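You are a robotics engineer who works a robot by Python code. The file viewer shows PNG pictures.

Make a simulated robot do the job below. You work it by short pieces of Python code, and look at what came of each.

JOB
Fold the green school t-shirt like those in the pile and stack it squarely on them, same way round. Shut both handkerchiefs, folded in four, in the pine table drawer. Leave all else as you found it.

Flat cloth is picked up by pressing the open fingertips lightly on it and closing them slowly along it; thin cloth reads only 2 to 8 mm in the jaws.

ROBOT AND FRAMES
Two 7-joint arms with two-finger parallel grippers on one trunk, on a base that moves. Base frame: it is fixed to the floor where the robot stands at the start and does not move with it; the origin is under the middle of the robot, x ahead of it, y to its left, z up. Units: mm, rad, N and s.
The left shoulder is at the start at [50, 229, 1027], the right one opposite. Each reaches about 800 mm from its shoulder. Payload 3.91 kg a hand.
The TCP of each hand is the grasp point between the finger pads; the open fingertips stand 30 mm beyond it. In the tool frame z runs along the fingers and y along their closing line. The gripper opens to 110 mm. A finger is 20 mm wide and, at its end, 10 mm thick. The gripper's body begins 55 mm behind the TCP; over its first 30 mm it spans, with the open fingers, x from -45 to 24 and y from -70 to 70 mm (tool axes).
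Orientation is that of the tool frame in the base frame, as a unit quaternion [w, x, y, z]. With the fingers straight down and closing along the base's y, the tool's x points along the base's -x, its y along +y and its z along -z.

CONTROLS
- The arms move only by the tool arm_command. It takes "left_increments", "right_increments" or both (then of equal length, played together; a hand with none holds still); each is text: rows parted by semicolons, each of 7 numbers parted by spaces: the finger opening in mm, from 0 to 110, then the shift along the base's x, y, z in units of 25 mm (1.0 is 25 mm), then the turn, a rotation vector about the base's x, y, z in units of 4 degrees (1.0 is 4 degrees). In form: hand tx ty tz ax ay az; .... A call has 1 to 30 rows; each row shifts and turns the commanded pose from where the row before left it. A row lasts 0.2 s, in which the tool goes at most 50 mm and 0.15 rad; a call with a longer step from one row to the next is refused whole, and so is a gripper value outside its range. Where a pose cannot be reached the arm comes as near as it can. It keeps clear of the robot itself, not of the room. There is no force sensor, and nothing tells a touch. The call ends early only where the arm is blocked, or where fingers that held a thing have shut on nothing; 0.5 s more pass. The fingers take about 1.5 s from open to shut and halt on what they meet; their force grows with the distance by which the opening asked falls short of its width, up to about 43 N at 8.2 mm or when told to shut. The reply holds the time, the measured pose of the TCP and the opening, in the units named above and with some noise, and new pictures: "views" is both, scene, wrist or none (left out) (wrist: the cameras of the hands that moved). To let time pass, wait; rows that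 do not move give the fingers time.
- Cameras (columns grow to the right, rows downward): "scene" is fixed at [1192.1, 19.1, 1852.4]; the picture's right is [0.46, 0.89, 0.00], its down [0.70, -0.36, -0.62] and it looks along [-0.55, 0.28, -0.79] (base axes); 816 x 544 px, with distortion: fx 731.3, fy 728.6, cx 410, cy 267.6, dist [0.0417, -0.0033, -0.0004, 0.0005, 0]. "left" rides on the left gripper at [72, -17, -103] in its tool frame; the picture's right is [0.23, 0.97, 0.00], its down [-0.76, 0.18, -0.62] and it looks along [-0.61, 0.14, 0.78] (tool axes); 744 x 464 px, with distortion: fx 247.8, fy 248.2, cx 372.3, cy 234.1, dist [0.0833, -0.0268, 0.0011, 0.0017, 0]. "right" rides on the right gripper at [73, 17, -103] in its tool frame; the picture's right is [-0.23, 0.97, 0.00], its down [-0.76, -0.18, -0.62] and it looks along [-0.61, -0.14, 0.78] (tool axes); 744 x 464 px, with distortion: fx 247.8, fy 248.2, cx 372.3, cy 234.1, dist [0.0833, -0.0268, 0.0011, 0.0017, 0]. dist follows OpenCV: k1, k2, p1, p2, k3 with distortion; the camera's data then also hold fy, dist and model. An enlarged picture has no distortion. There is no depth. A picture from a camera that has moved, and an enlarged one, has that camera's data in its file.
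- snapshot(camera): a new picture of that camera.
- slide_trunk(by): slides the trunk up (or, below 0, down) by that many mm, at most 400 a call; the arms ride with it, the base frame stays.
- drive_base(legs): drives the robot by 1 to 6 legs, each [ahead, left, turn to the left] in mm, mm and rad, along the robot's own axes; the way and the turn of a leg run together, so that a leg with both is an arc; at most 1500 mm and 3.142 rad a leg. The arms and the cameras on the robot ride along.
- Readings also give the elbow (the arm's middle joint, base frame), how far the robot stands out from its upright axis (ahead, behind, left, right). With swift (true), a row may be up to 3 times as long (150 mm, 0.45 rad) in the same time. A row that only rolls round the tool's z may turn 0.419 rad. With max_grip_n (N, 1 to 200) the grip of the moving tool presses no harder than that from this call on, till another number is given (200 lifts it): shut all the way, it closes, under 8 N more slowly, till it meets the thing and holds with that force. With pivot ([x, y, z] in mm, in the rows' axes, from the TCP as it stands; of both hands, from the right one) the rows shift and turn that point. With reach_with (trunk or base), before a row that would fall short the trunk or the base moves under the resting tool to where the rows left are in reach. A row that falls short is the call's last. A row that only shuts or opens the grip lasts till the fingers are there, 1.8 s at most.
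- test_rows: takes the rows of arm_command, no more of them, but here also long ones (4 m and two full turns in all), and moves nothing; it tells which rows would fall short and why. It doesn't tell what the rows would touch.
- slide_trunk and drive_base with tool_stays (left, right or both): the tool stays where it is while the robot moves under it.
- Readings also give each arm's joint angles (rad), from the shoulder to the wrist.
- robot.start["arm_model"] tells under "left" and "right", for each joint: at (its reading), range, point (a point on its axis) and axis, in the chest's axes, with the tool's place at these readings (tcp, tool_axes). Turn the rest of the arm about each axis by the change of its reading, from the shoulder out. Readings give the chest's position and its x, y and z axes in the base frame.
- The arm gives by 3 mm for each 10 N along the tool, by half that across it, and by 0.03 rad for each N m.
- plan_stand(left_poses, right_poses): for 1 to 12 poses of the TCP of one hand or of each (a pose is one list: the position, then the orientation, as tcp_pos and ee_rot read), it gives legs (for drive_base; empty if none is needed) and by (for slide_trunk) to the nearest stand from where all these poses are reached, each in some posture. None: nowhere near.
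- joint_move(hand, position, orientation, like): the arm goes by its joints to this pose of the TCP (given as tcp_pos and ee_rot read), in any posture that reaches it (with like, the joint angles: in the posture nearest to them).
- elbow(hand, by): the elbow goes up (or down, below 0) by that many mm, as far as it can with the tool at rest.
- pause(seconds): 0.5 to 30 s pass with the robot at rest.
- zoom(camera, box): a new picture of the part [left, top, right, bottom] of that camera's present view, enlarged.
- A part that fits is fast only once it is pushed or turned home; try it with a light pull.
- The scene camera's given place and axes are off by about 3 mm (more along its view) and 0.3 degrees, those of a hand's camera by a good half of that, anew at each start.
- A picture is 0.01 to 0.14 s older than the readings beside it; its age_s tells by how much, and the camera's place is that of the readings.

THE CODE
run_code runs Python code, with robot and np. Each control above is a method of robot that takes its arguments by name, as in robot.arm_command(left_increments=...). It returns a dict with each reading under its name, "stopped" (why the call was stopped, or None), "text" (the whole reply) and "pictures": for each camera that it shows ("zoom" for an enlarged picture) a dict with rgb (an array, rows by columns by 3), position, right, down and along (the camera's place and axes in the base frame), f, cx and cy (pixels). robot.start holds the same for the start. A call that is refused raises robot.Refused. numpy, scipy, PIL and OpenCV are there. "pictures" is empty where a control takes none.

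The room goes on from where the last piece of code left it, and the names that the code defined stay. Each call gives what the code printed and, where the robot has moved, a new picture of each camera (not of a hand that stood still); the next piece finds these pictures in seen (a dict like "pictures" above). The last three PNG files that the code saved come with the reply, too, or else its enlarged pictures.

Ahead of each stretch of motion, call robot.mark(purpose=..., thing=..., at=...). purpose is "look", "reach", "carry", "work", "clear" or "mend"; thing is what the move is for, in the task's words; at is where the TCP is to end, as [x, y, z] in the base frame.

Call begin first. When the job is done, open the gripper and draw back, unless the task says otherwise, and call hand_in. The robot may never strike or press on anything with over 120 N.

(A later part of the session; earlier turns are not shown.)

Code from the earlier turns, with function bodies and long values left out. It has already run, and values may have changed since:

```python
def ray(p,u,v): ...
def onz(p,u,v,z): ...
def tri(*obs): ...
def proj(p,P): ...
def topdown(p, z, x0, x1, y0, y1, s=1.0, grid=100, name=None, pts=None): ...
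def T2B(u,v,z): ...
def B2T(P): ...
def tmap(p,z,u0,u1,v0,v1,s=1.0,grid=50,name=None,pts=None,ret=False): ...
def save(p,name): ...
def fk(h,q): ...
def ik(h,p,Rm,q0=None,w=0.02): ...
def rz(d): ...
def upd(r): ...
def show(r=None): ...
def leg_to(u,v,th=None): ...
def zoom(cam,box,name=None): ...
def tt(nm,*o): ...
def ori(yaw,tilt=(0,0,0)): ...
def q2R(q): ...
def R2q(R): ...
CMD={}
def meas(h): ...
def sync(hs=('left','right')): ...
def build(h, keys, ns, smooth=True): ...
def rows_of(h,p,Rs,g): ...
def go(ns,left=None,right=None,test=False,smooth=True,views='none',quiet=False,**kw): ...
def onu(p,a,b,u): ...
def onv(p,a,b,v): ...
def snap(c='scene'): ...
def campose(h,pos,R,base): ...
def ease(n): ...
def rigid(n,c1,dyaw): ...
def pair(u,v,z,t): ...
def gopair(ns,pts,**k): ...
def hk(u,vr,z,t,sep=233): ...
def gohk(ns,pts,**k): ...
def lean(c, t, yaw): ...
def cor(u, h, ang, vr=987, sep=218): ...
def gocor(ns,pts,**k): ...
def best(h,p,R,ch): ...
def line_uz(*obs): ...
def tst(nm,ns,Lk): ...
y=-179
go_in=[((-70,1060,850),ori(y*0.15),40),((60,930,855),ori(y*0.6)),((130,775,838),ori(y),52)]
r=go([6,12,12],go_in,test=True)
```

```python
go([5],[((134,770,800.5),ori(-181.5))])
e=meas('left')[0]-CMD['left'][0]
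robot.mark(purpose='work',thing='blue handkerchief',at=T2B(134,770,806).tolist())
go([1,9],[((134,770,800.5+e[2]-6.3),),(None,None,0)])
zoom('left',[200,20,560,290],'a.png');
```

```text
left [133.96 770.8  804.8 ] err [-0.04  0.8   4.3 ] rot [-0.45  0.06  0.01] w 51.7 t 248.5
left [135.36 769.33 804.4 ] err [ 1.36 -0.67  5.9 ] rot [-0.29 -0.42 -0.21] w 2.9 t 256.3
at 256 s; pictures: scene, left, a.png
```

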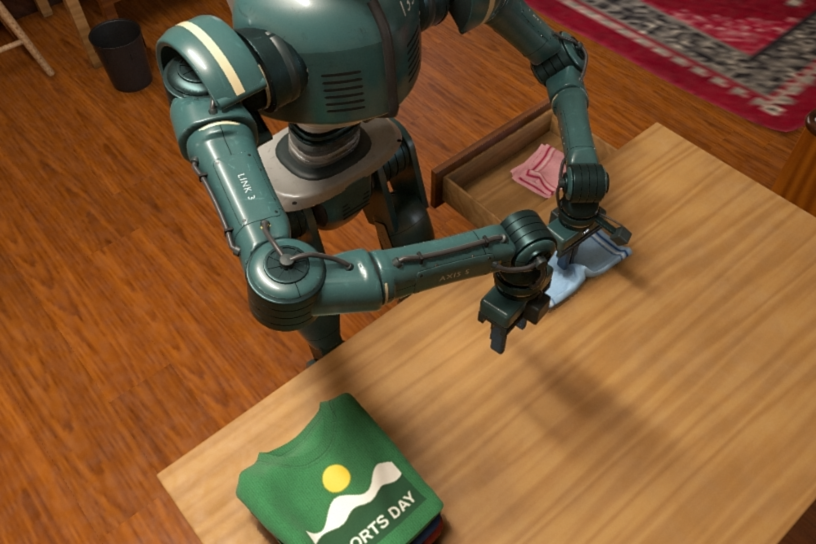

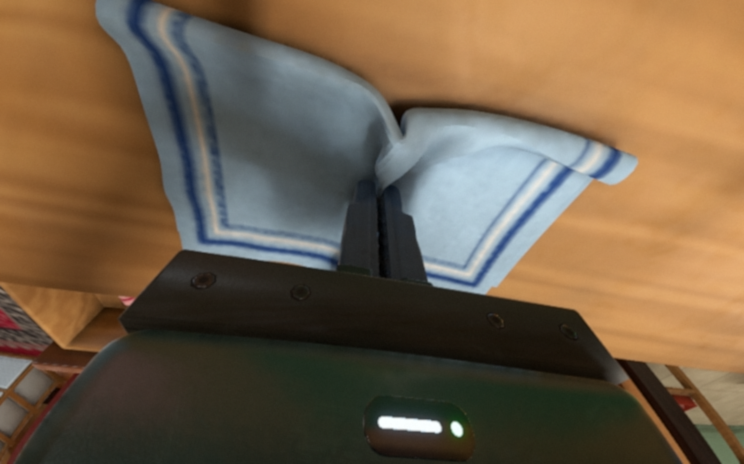

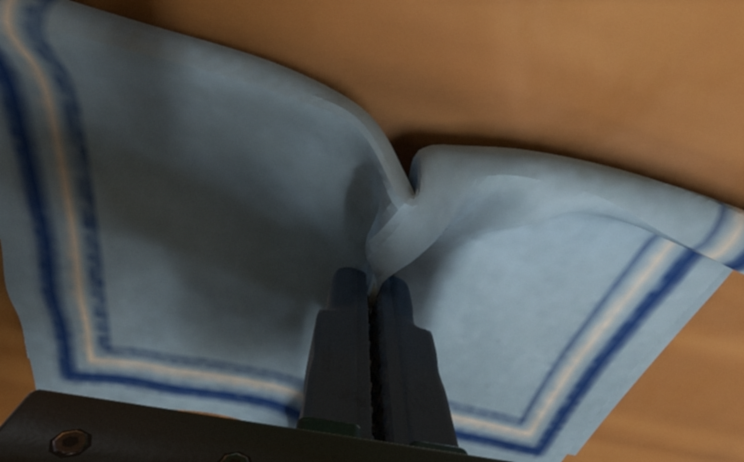

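```python
robot.mark(purpose='carry',thing='blue handkerchief',at=T2B(-115,955,702).tolist())
Lk=[((133,772,875),ori(-181)),((120,810,940),ori(-180)),((40,970,938),)]
r=go([5,4,7],Lk,test=True)
if 'every row' in r['text']:
    go([5,4,7],Lk)
    zoom('scene',[550,60,710,220],'b.png');zoom('left',[240,30,540,260],'c.png')
```

```text
every row is in reach
left [ 39.72 971.11 937.6 ] err [-0.28  1.11 -0.4 ] rot [ 0.09 -0.24  0.13] w 2.9 t 260.0
at 261 s; pictures: scene, left, b.png, c.png
```

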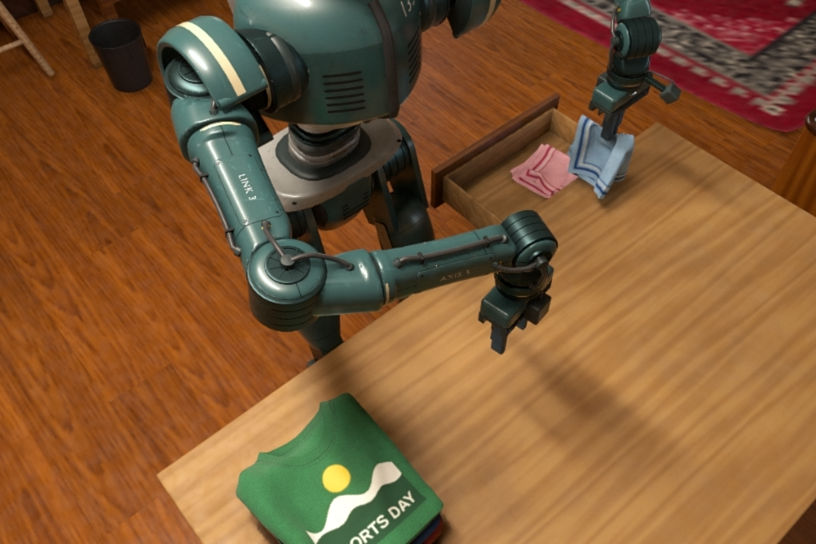

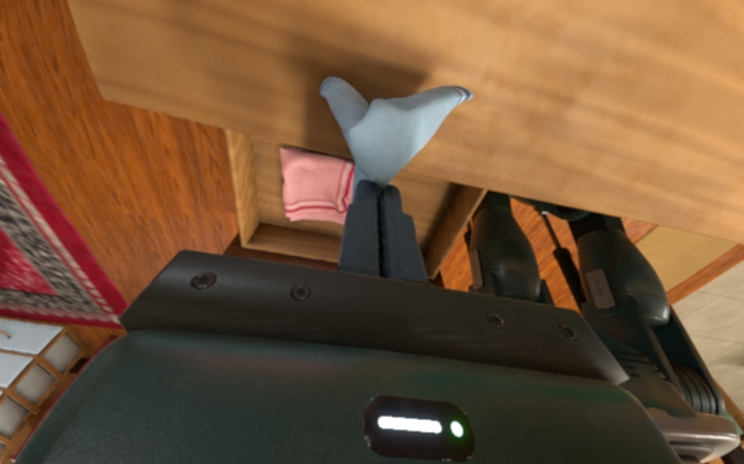

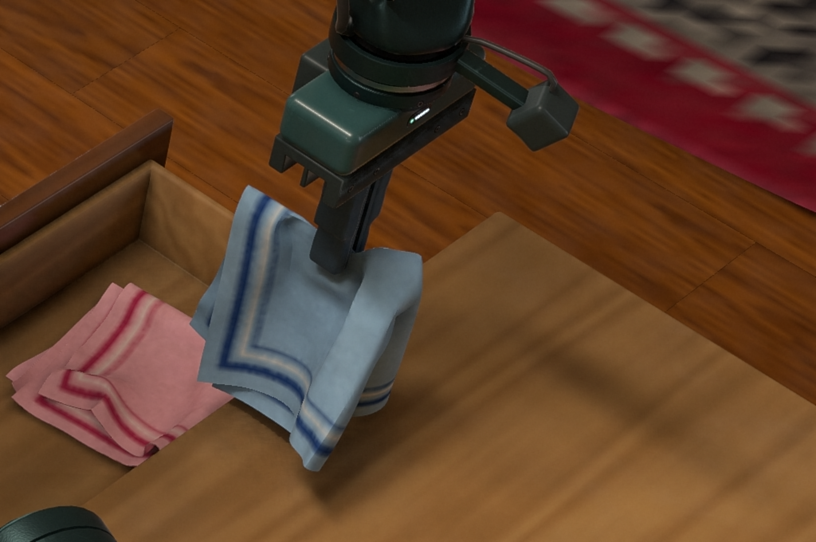

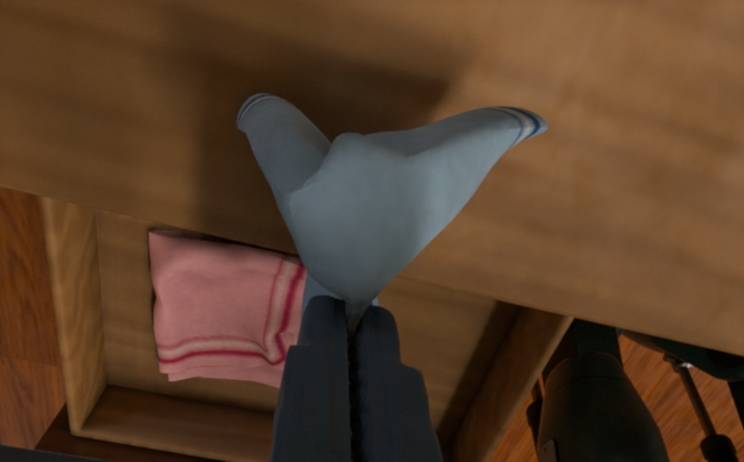

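```python
def ob(t): return ori(-180,(t,0,0))
P1=[((-95,1140,918),ob(0)),((-117,1238,845),ob(0)),((-117,1200,808),ob(3)),((-117,1125,785),ob(8)),((-117,1075,762),ob(10))]
P2=[((-117,980,730),ob(10)),((-117,885,712),ob(9)),((-117,849,701),ob(8))]
tst('all',[7,6,3,4,3,5,5,3],P1+P2)
r=go([7,6,3,4,4],P1,test=True)
if 'every row' in r['text']:
    go([7,6,3,4,4],P1)
    zoom('scene',[480,40,680,220],'b.png')
```

```text
all step 2 : left hand would fall short: row 17, 18 (row 17: joint 5 at its end (1 is at the shoulder); short by 23.0 mm and 0.017 rad; another posture of the arm reaches the last pose; with reach_with the robot looks for a place from which the rows are in reach)
every row is in reach
left [-116.89 1076.39  761.6 ] err [ 0.11  1.39 -0.4 ] rot [-0.16  0.24 -0.26] w 2.9 t 266.7
at 267 s; pictures: scene, left, b.png
```

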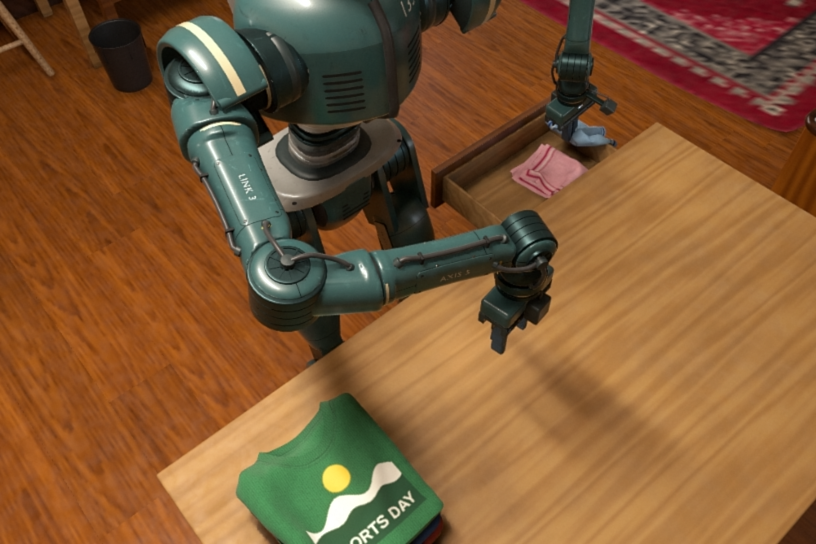

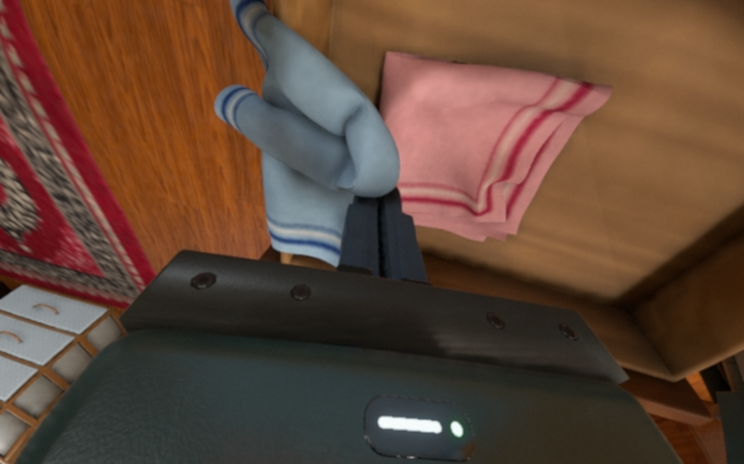

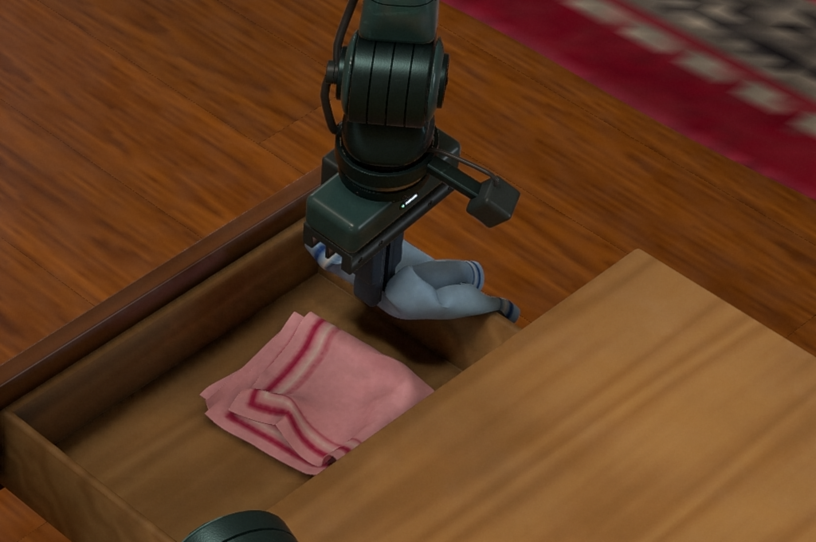

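```python
show()
for nm,tl in (('as planned',(8,0,0)),('upright',(0,0,0)),('lean back',(8,-8,0)),('lean fwd',(8,8,0)),('neg',(-4,0,0))):
    R=ori(-180,tl);Rm=ori(-180,tuple(0.5*np.array(tl)+[5,0,0]))
    tst(nm,[5,5,3,5],[((-117,980,730),Rm),((-117,885,712),R),((-117,849,701),R),((-117,853,790),R)])
```

```text
t 266.7 stopped None base [280.6, 339.8, 0.238] T [-225.93  525.51] chest z 1236.1
left [-116.89 1076.39  761.6 ] w 2.9 q [ 0.32  1.65 -1.67  1.8  -2.54  0.39  0.95] elb [-183.02 1069.57 1240.9 ]
right [233.52 492.16 968.9 ] w 44.8 q [ 1.43  0.35 -1.63  1.58  1.44 -1.46  1.09] elb [ 119.58  215.34 1193.1 ]
as planned step 1 : left hand would fall short: row 10, 11, 12 (row 10: joint 5 at its end (1 is at the shoulder); short by 4.0 mm and 0.0 rad; another posture of the arm reaches the last pose; with reach_with the robot looks for a place from which the rows are in reach)
upright step 1 : every row is in reach
lean back step 1 : left hand would fall short: row 9, 10, 11, 12, 13 (row 9: joint 5 at its end (1 is at the shoulder); short by 16.0 mm and 0.017 rad; another posture of the arm reaches the last pose; with reach_with the robot looks for a place from which the rows are in reach)
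lean fwd step 1 : every row is in reach
neg step 1 : every row is in reach
at 267 s; pictures: scene
```

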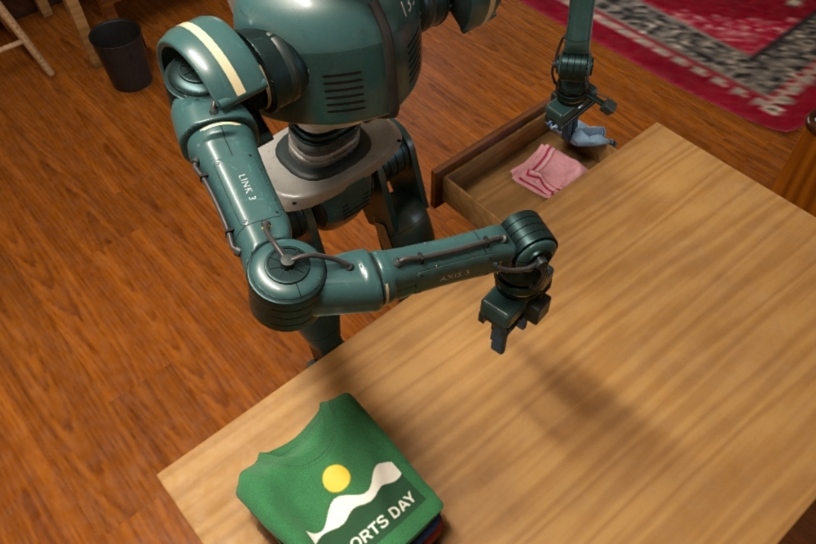

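```python
R=ori(-180,(2,1.5,0));Rm=ori(-180,(6,1,0))
P2=[((-119,985,732),Rm),((-119,890,713),R),((-119,849,702),R)]
r=go([5,6,4],P2,test=True)
if 'every row' in r['text']:
    go([5,6,4],P2)
    zoom('scene',[430,80,630,250],'b.png');zoom('left',[100,0,480,290],'c.png')
```

```text
every row is in reach
left [-118.9   849.25  701.  ] err [ 0.1   0.25 -1.  ] rot [ 0.13 -0.02 -0.21] w 2.9 t 270.5
at 271 s; pictures: scene, left, b.png, c.png
```

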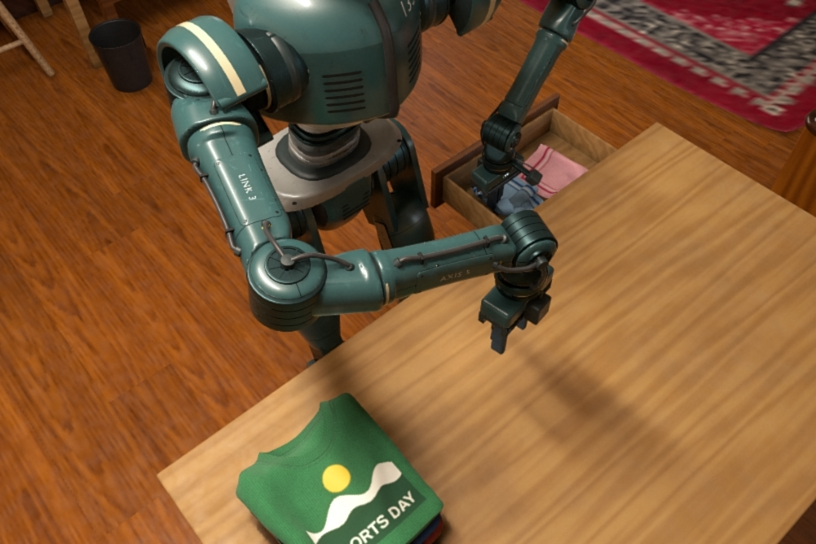

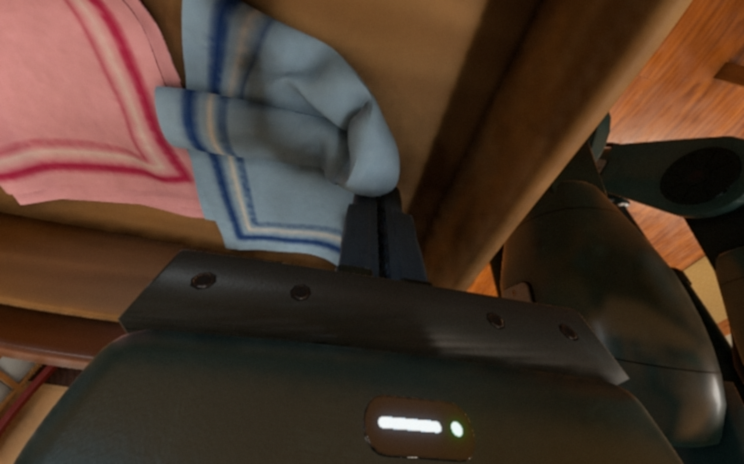

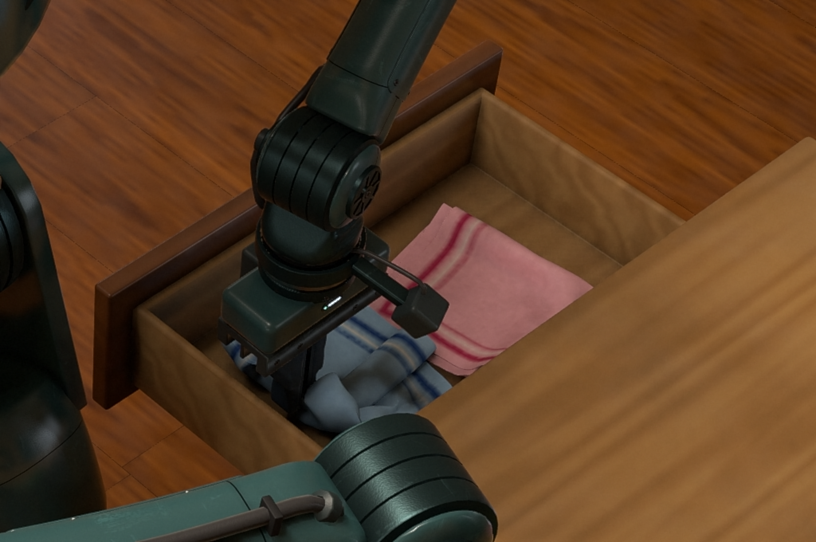

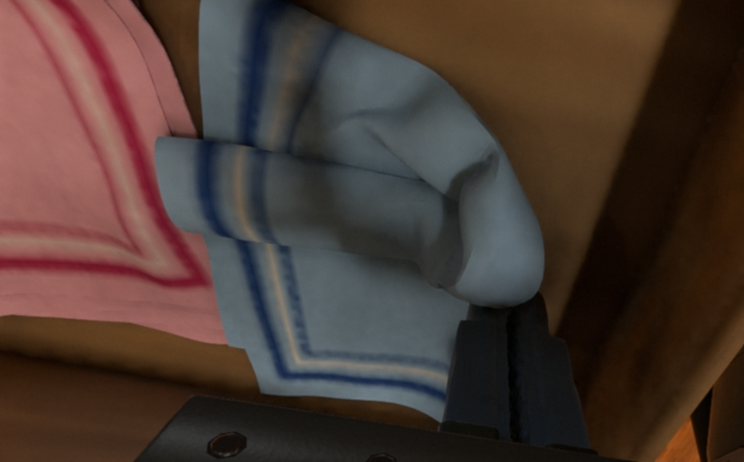

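```python
robot.mark(purpose='clear',thing='blue handkerchief',at=T2B(-125,875,770).tolist())
Lk=[(None,None,15),((-119,848,735),None,16),((-128,875,775),ori(-180),16)]
r=go([1,4,4],Lk,test=True)
if 'every row' in r['text']:
    go([1,4,4],Lk)
    Zd=zoom('scene',[450,120,610,250],'a.png');Lc=snap('left');tmap(Lc,668,-230,20,790,1120,3,name='b.png');zoom('left',[130,0,510,290],'c.png')
```

```text
every row is in reach
left [-128.03  875.83  774.7 ] err [-0.03  0.83 -0.3 ] rot [-0.11  0.01 -0.21] w 14.8 t 273.0
at 273 s; pictures: scene, left, a.png, b.png, c.png
```

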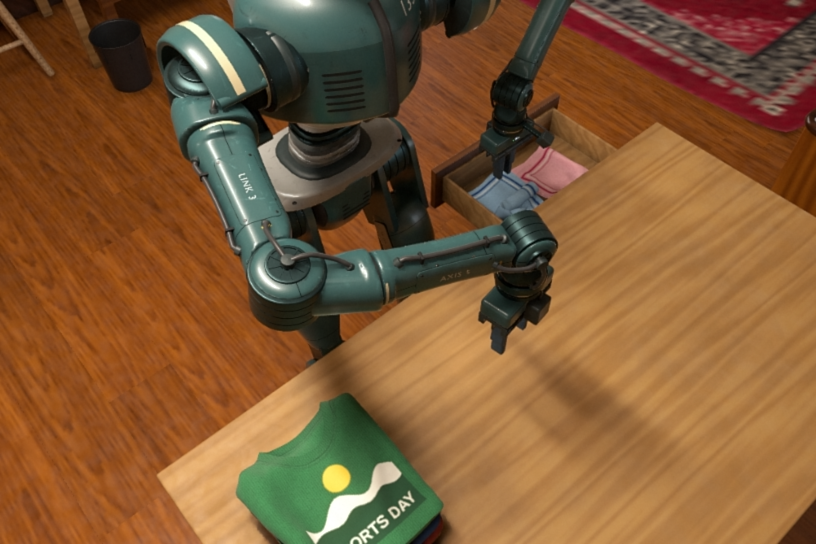

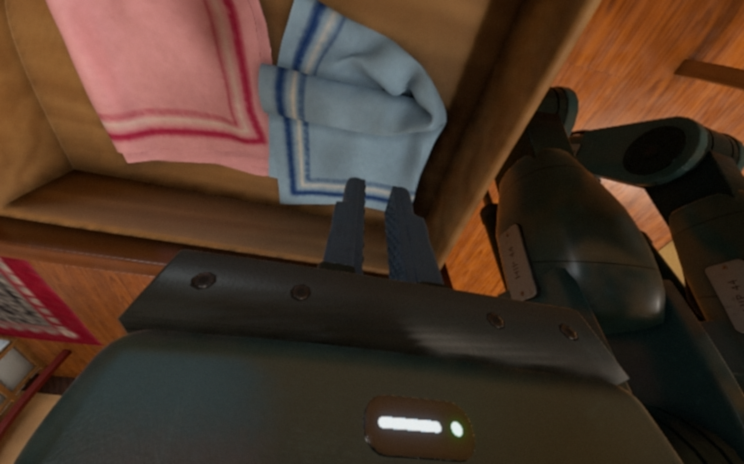

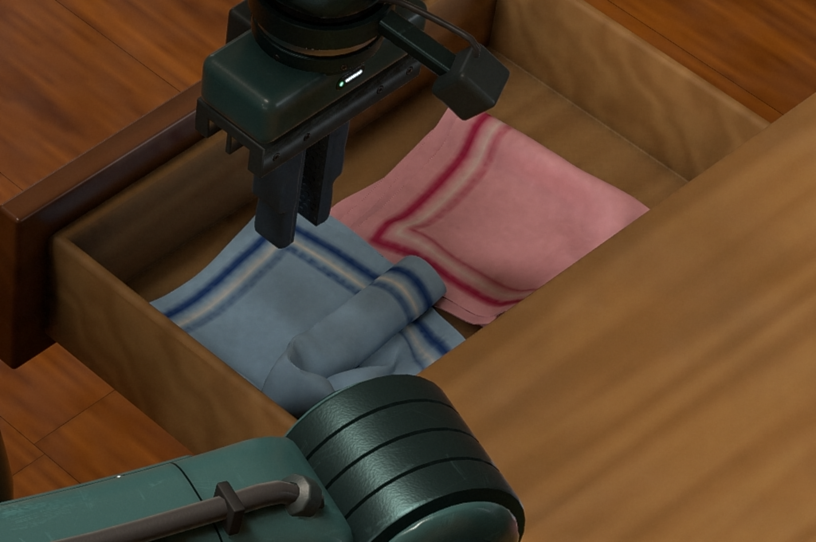

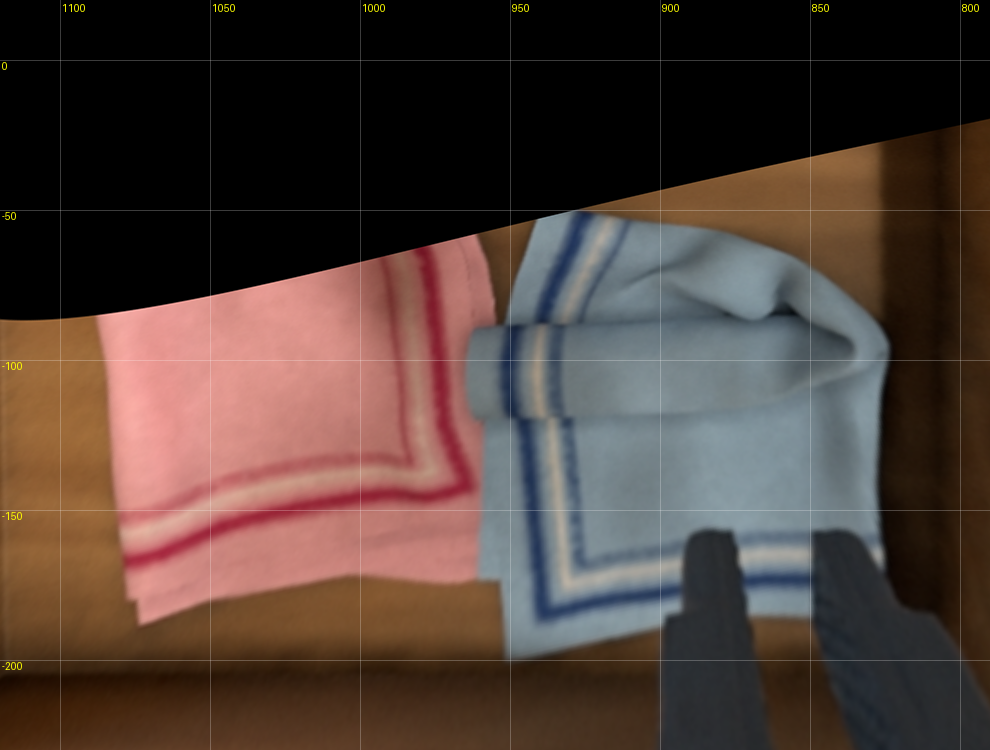

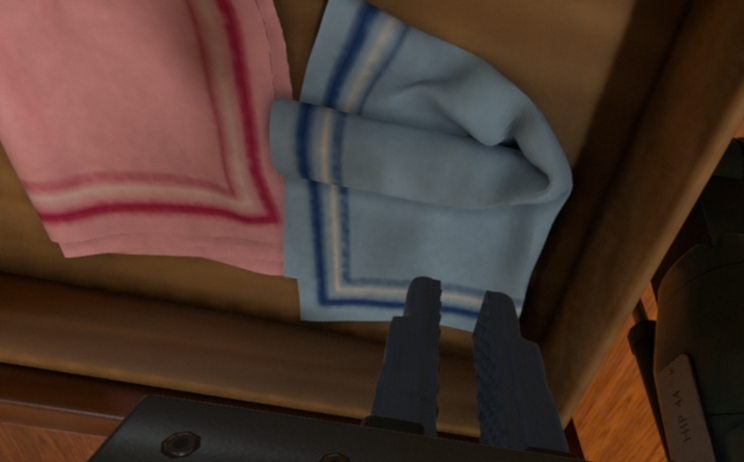

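```python
Cz=zoom('left',[130,0,510,290])
tt('pink border corner',(Zd,374,240),(Cz,277,222));tt('blue border',(Zd,168,315),(Cz,518,308))
tt('flap end',(Zd,436,270),(Cz,271,137));tt('flap near end',(Zd,407,257),(Cz,285,176))
for tl in (-10,-6,0):
    R=ori(-180,(0,tl,0));du=30*np.sin(np.radians(tl))
    tst('tilt %d'%tl,[4,4,4,4,4],[((-142+du,897,745),R,60),((-140+du,897,699),),((-100+du,897,701),),((-62+du,897,714),),((-75+du,900,790),)])
```

```text
pink border corner [-138.12  959.8   677.54] [1.7 1.7]
blue border [-160.43  831.49  683.82] [4.1 4.1]
flap end [-97.96 960.5  684.7 ] [4.1 4.1]
flap near end [-110.91  952.43  690.38] [3. 3.]
tilt -10 step 1 : every row is in reach
tilt -6 step 1 : left hand would fall short: row 3 (row 3: joint 1, 5 at its end (1 is at the shoulder); short by 7.0 mm and 0.017 rad; another posture of the arm reaches the last pose; with reach_with the robot looks for a place from which the rows are in reach)
tilt 0 step 1 : every row is in reach
at 273 s; pictures: scene, 328_zoom.png
```

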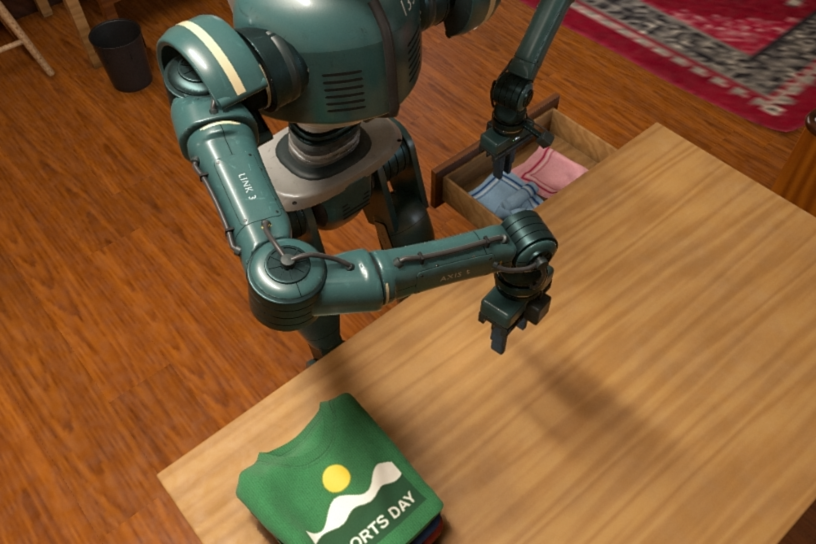

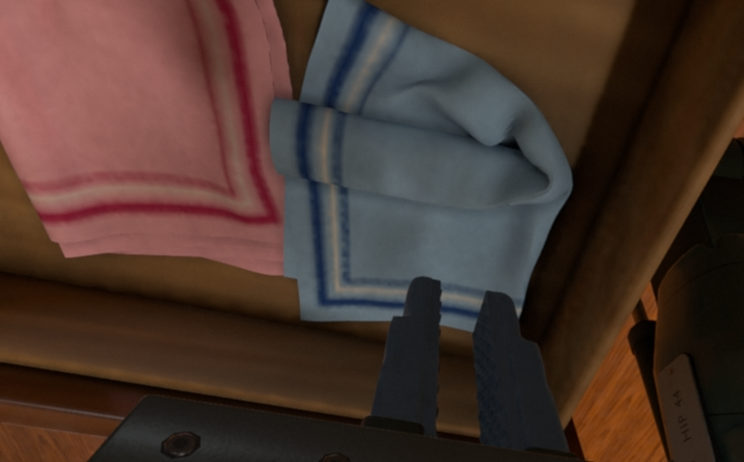

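```python
robot.mark(purpose='mend',thing='blue handkerchief',at=T2B(-65,897,712).tolist())
R=ori(-180,(0,-10,0))
Lk=[((-145,897,742),R,60),((-141,897,700.5),),((-102,897,701),),((-62,897,711),)]
r=go([5,4,5,5],Lk,test=True)
if 'every row' in r['text']:
    go([5,4,5,5],Lk)
    Zd=zoom('scene',[450,120,610,250],'a.png');zoom('left',[130,0,560,300],'c.png')
```

```text
left hand would fall short: row 3, 4 (row 3: joint 1, 5 at its end (1 is at the shoulder); short by 9.0 mm and 0.035 rad; another posture of the arm reaches the last pose; with reach_with the robot looks for a place from which the rows are in reach)
at 273 s; pictures: scene
```

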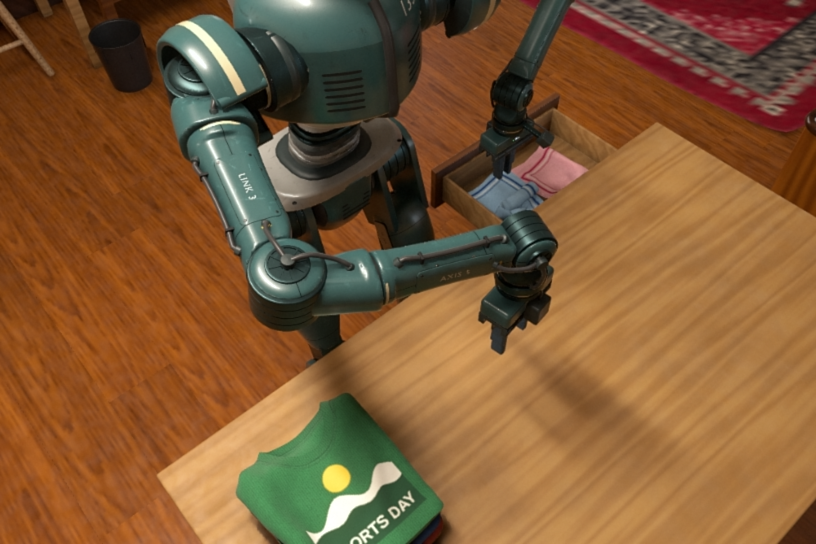

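```python
show()
Lk=[((-138,897,742),ori(-180),60),((-136,897,701),),((-100,897,701),ori(-180,(0,-4,0))),((-63,897,711),ori(-180,(0,-10,0)))]
r=go([4,4,5,5],Lk,test=True)
if 'every row' in r['text']:
    go([4,4,5,5],Lk)
    Zd=zoom('scene',[450,120,610,250],'a.png');zoom('left',[130,0,560,300],'c.png')
```

```text
t 273.0 stopped None base [280.6, 339.8, 0.238] T [-225.93  525.51] chest z 1237.6
left [-128.03  875.83  774.7 ] w 14.8 q [-0.18  1.49 -1.19  2.24 -2.86  0.78  1.33] elb [-179.88 1065.94 1192.  ]
right [233.5  492.06 968.8 ] w 44.8 q [ 1.43  0.35 -1.63  1.58  1.44 -1.46  1.09] elb [ 119.48  215.36 1193.9 ]
every row is in reach
left [-62.74 897.55 710.9 ] err [ 0.26  0.55 -0.1 ] rot [ 0.09  0.05 -0.03] w 59.7 t 277.0
at 277 s; pictures: scene, left, a.png, c.png
```

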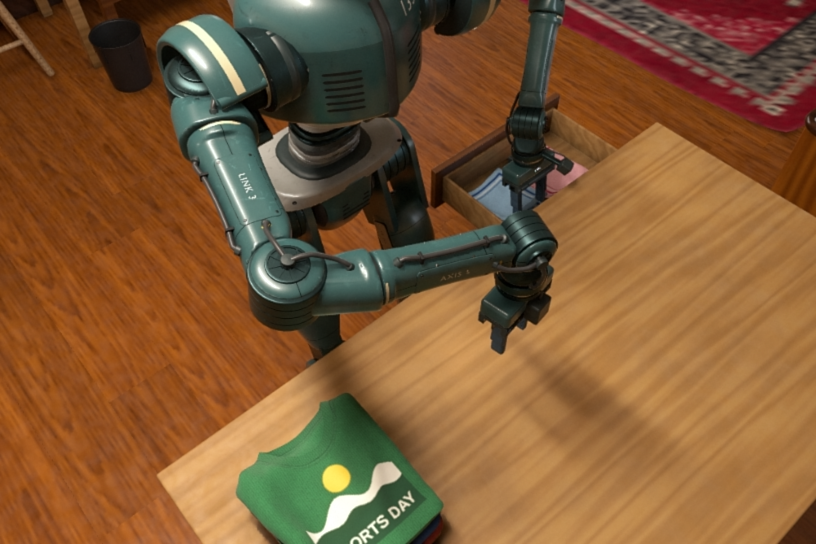

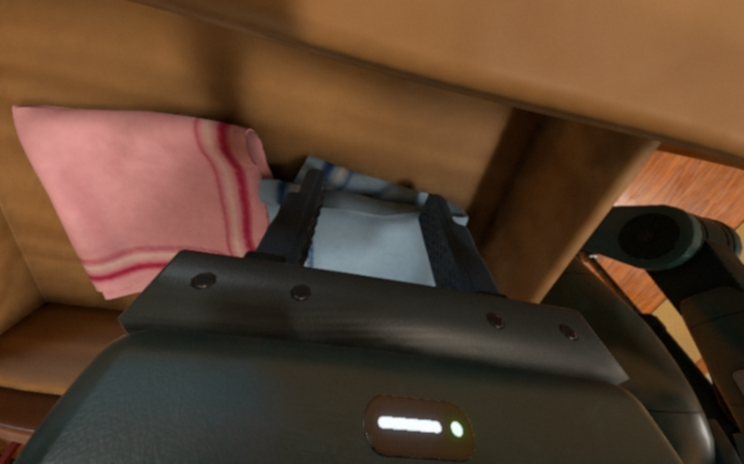

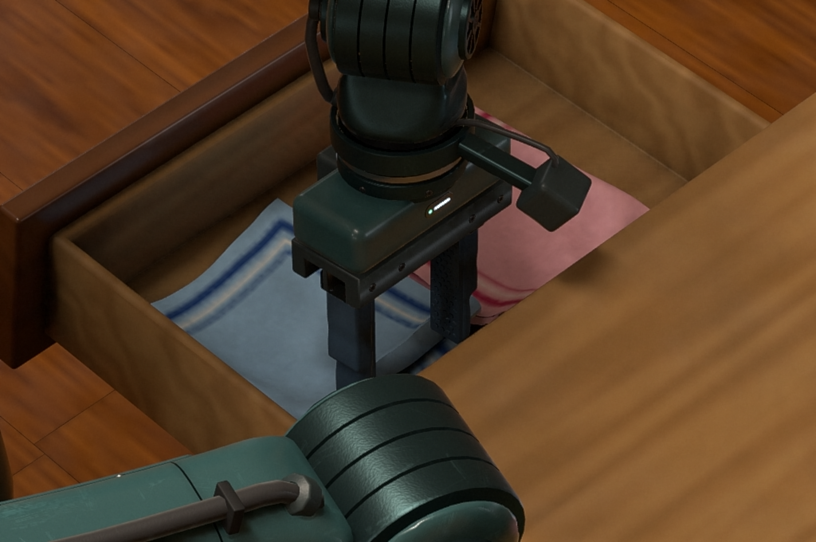

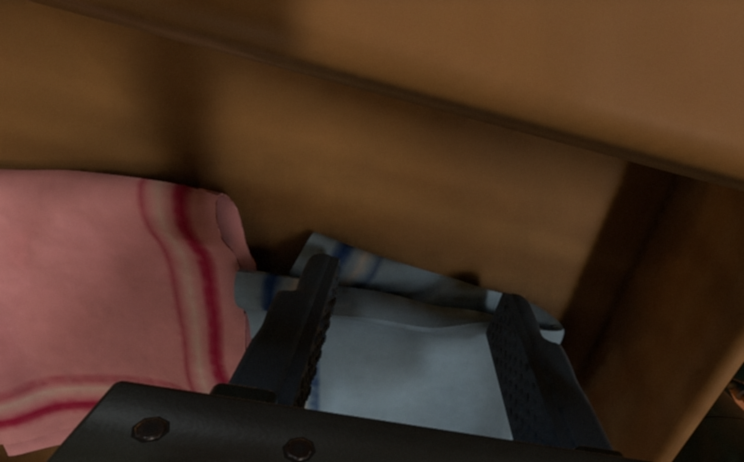

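```python
robot.mark(purpose='clear',thing='blue handkerchief',at=T2B(-120,975,800).tolist())
Lk=[((-68,905,750),ori(-180,(0,-6,0))),((-95,965,805),ori(-180),60)]
rest=[((-230,990,800),),((-312,980,770),),((-312,977,712),),((-180,977,712),ori(-180,(0,-4,0))),((-47,977,712),ori(-180,(0,-8,0)))]
tst('all',[3,4,5,4,3,5,6],Lk+rest)
r=go([3,4],Lk,test=True)
if 'every row' in r['text']:
    go([3,4],Lk)
    Zd=zoom('scene',[450,120,610,250],'a.png');Lc=snap('left');tmap(Lc,672,-230,20,790,1140,3,name='b.png');Cz=zoom('left',[250,0,600,240],'c.png')
```

```text
all step 1 : every row is in reach
every row is in reach
left [-95.26 966.27 805.1 ] err [-0.26  1.27  0.1 ] rot [ 0.13  0.1  -0.09] w 59.7 t 278.8
at 279 s; pictures: scene, left, a.png, b.png, c.png
```

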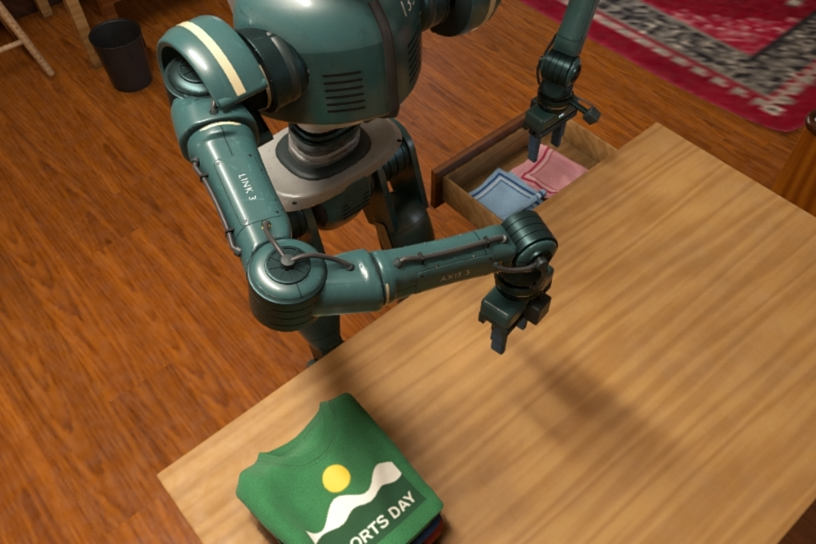

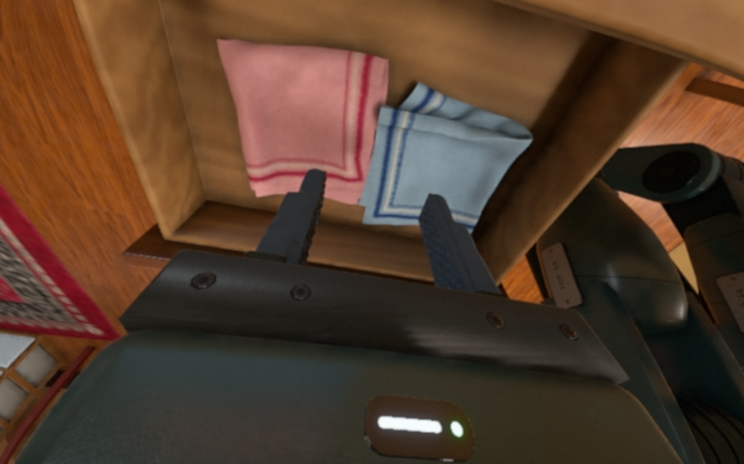

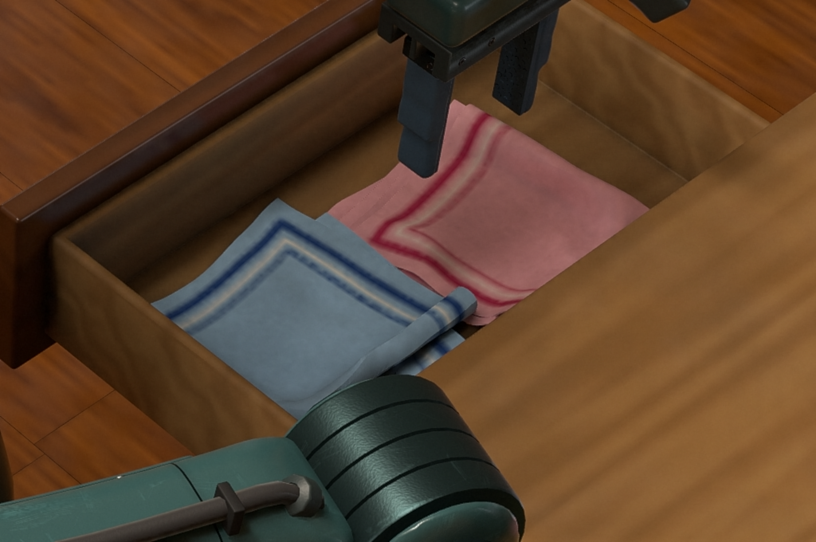

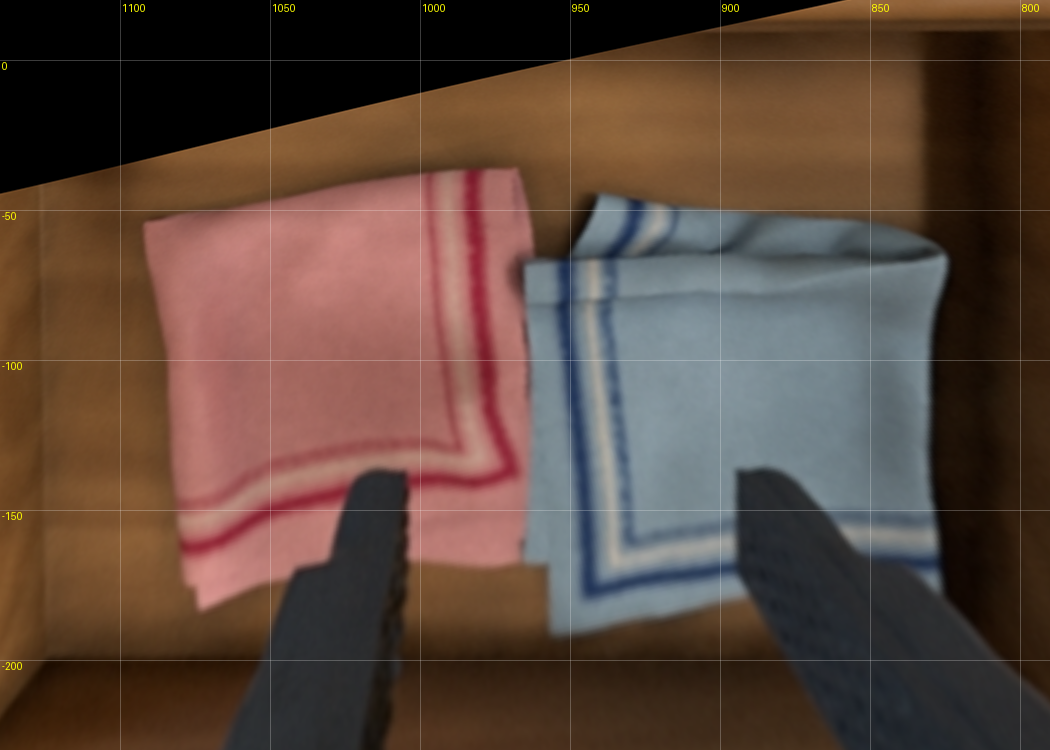

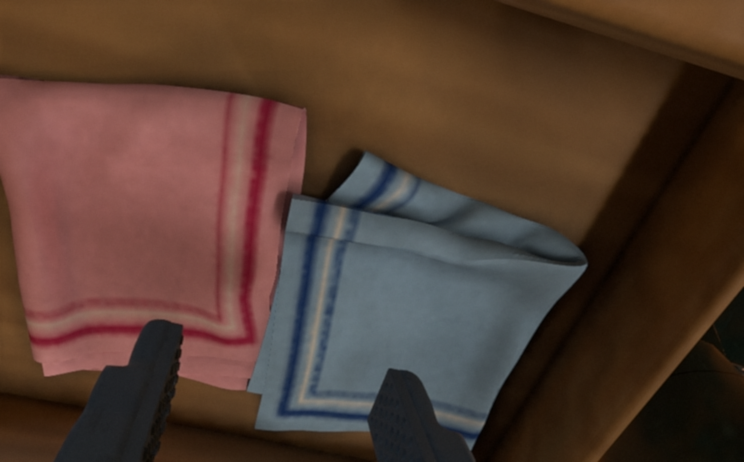

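```python
tt('roll',(Zd,462,290),(Cz,289,228));tt('top border corner',(Zd,272,218),(Cz,281,413))
robot.mark(purpose='work',thing='blue handkerchief',at=T2B(-60,930,702).tolist())
Lk=[((-108,936,745),ori(-180,(0,-2,0)),16),((-106,934,701),ori(-180,(0,-4,0))),((-60,930,702),ori(-180,(0,-11,0)))]
up=[((-60,935,745),ori(-180,(0,-8,0))),((-95,965,805),ori(-180),60)]
tst('all',[4,4,6,3,4],Lk+up)
r=go([4,4,6],Lk,test=True)
if 'every row' in r['text']:
    go([4,4,6],Lk)
    zoom('scene',[450,120,610,250],'a.png');zoom('left',[200,60,600,300],'c.png')
```

```text
roll [-77.3  964.01 682.64] [0.7 0.7]
top border corner [-190.1   941.18  661.47] [4.1 4.1]
all step 1 : every row is in reach
every row is in reach
left [-60.04 930.12 701.6 ] err [-0.04  0.12 -0.4 ] rot [ 0.08  0.01 -0.02] w 16.0 t 282.0
at 282 s; pictures: scene, left, a.png, c.png
```

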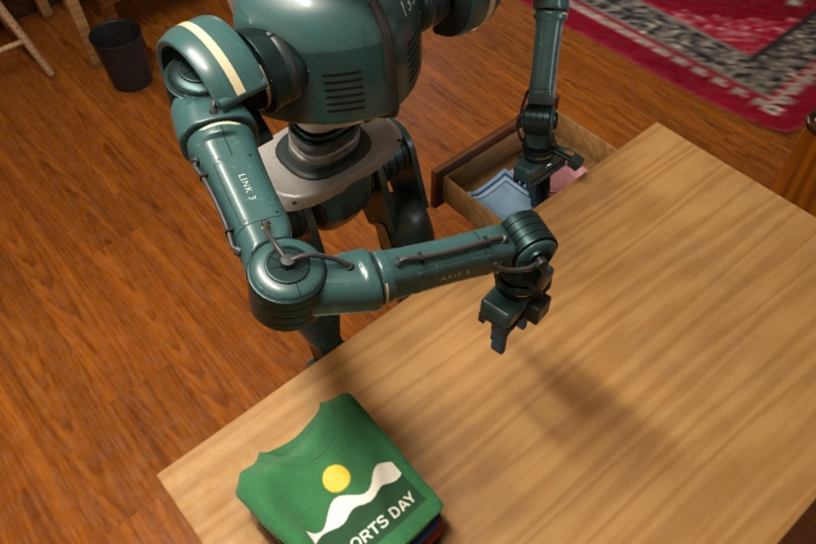

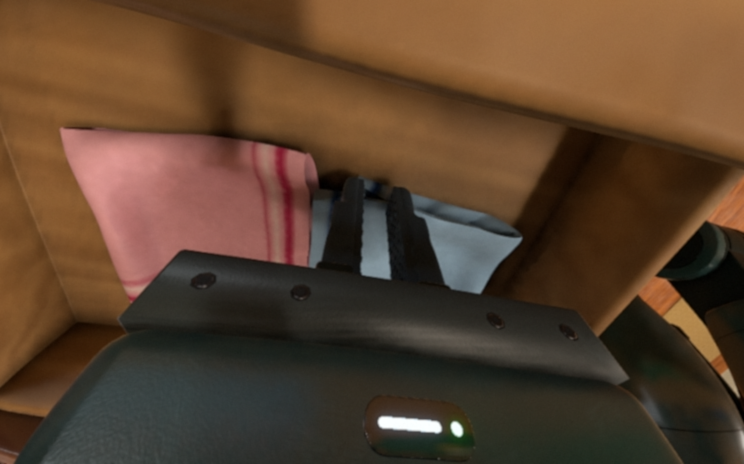

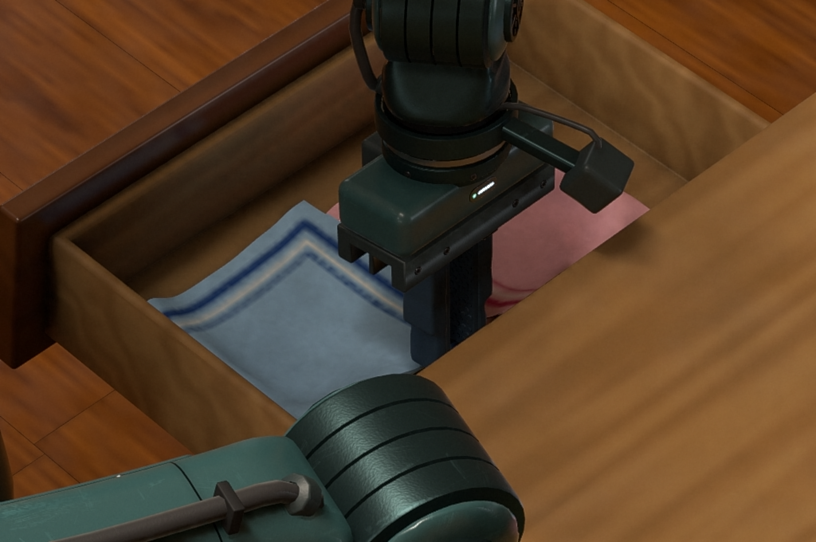

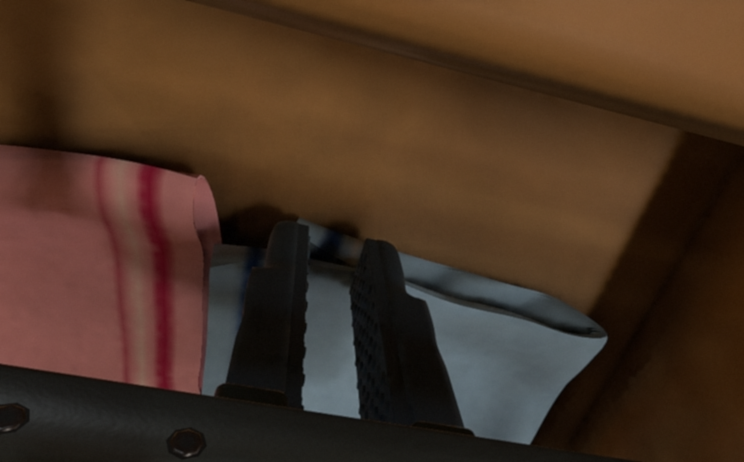

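```python
robot.mark(purpose='clear',thing='blue handkerchief',at=T2B(-95,965,805).tolist())
r=go([3,4],up,test=True)
if 'every row' in r['text']:
    go([3,4],up)
    Zd=zoom('scene',[450,120,610,250],'a.png');Lc=snap('left');tmap(Lc,670,-230,20,790,1140,3,name='b.png')
```

```text
every row is in reach
left [-95.43 966.41 805.3 ] err [-0.43  1.41  0.3 ] rot [-0.25 -0.2  -0.09] w 59.9 t 284.0
at 284 s; pictures: scene, left, a.png, b.png
```

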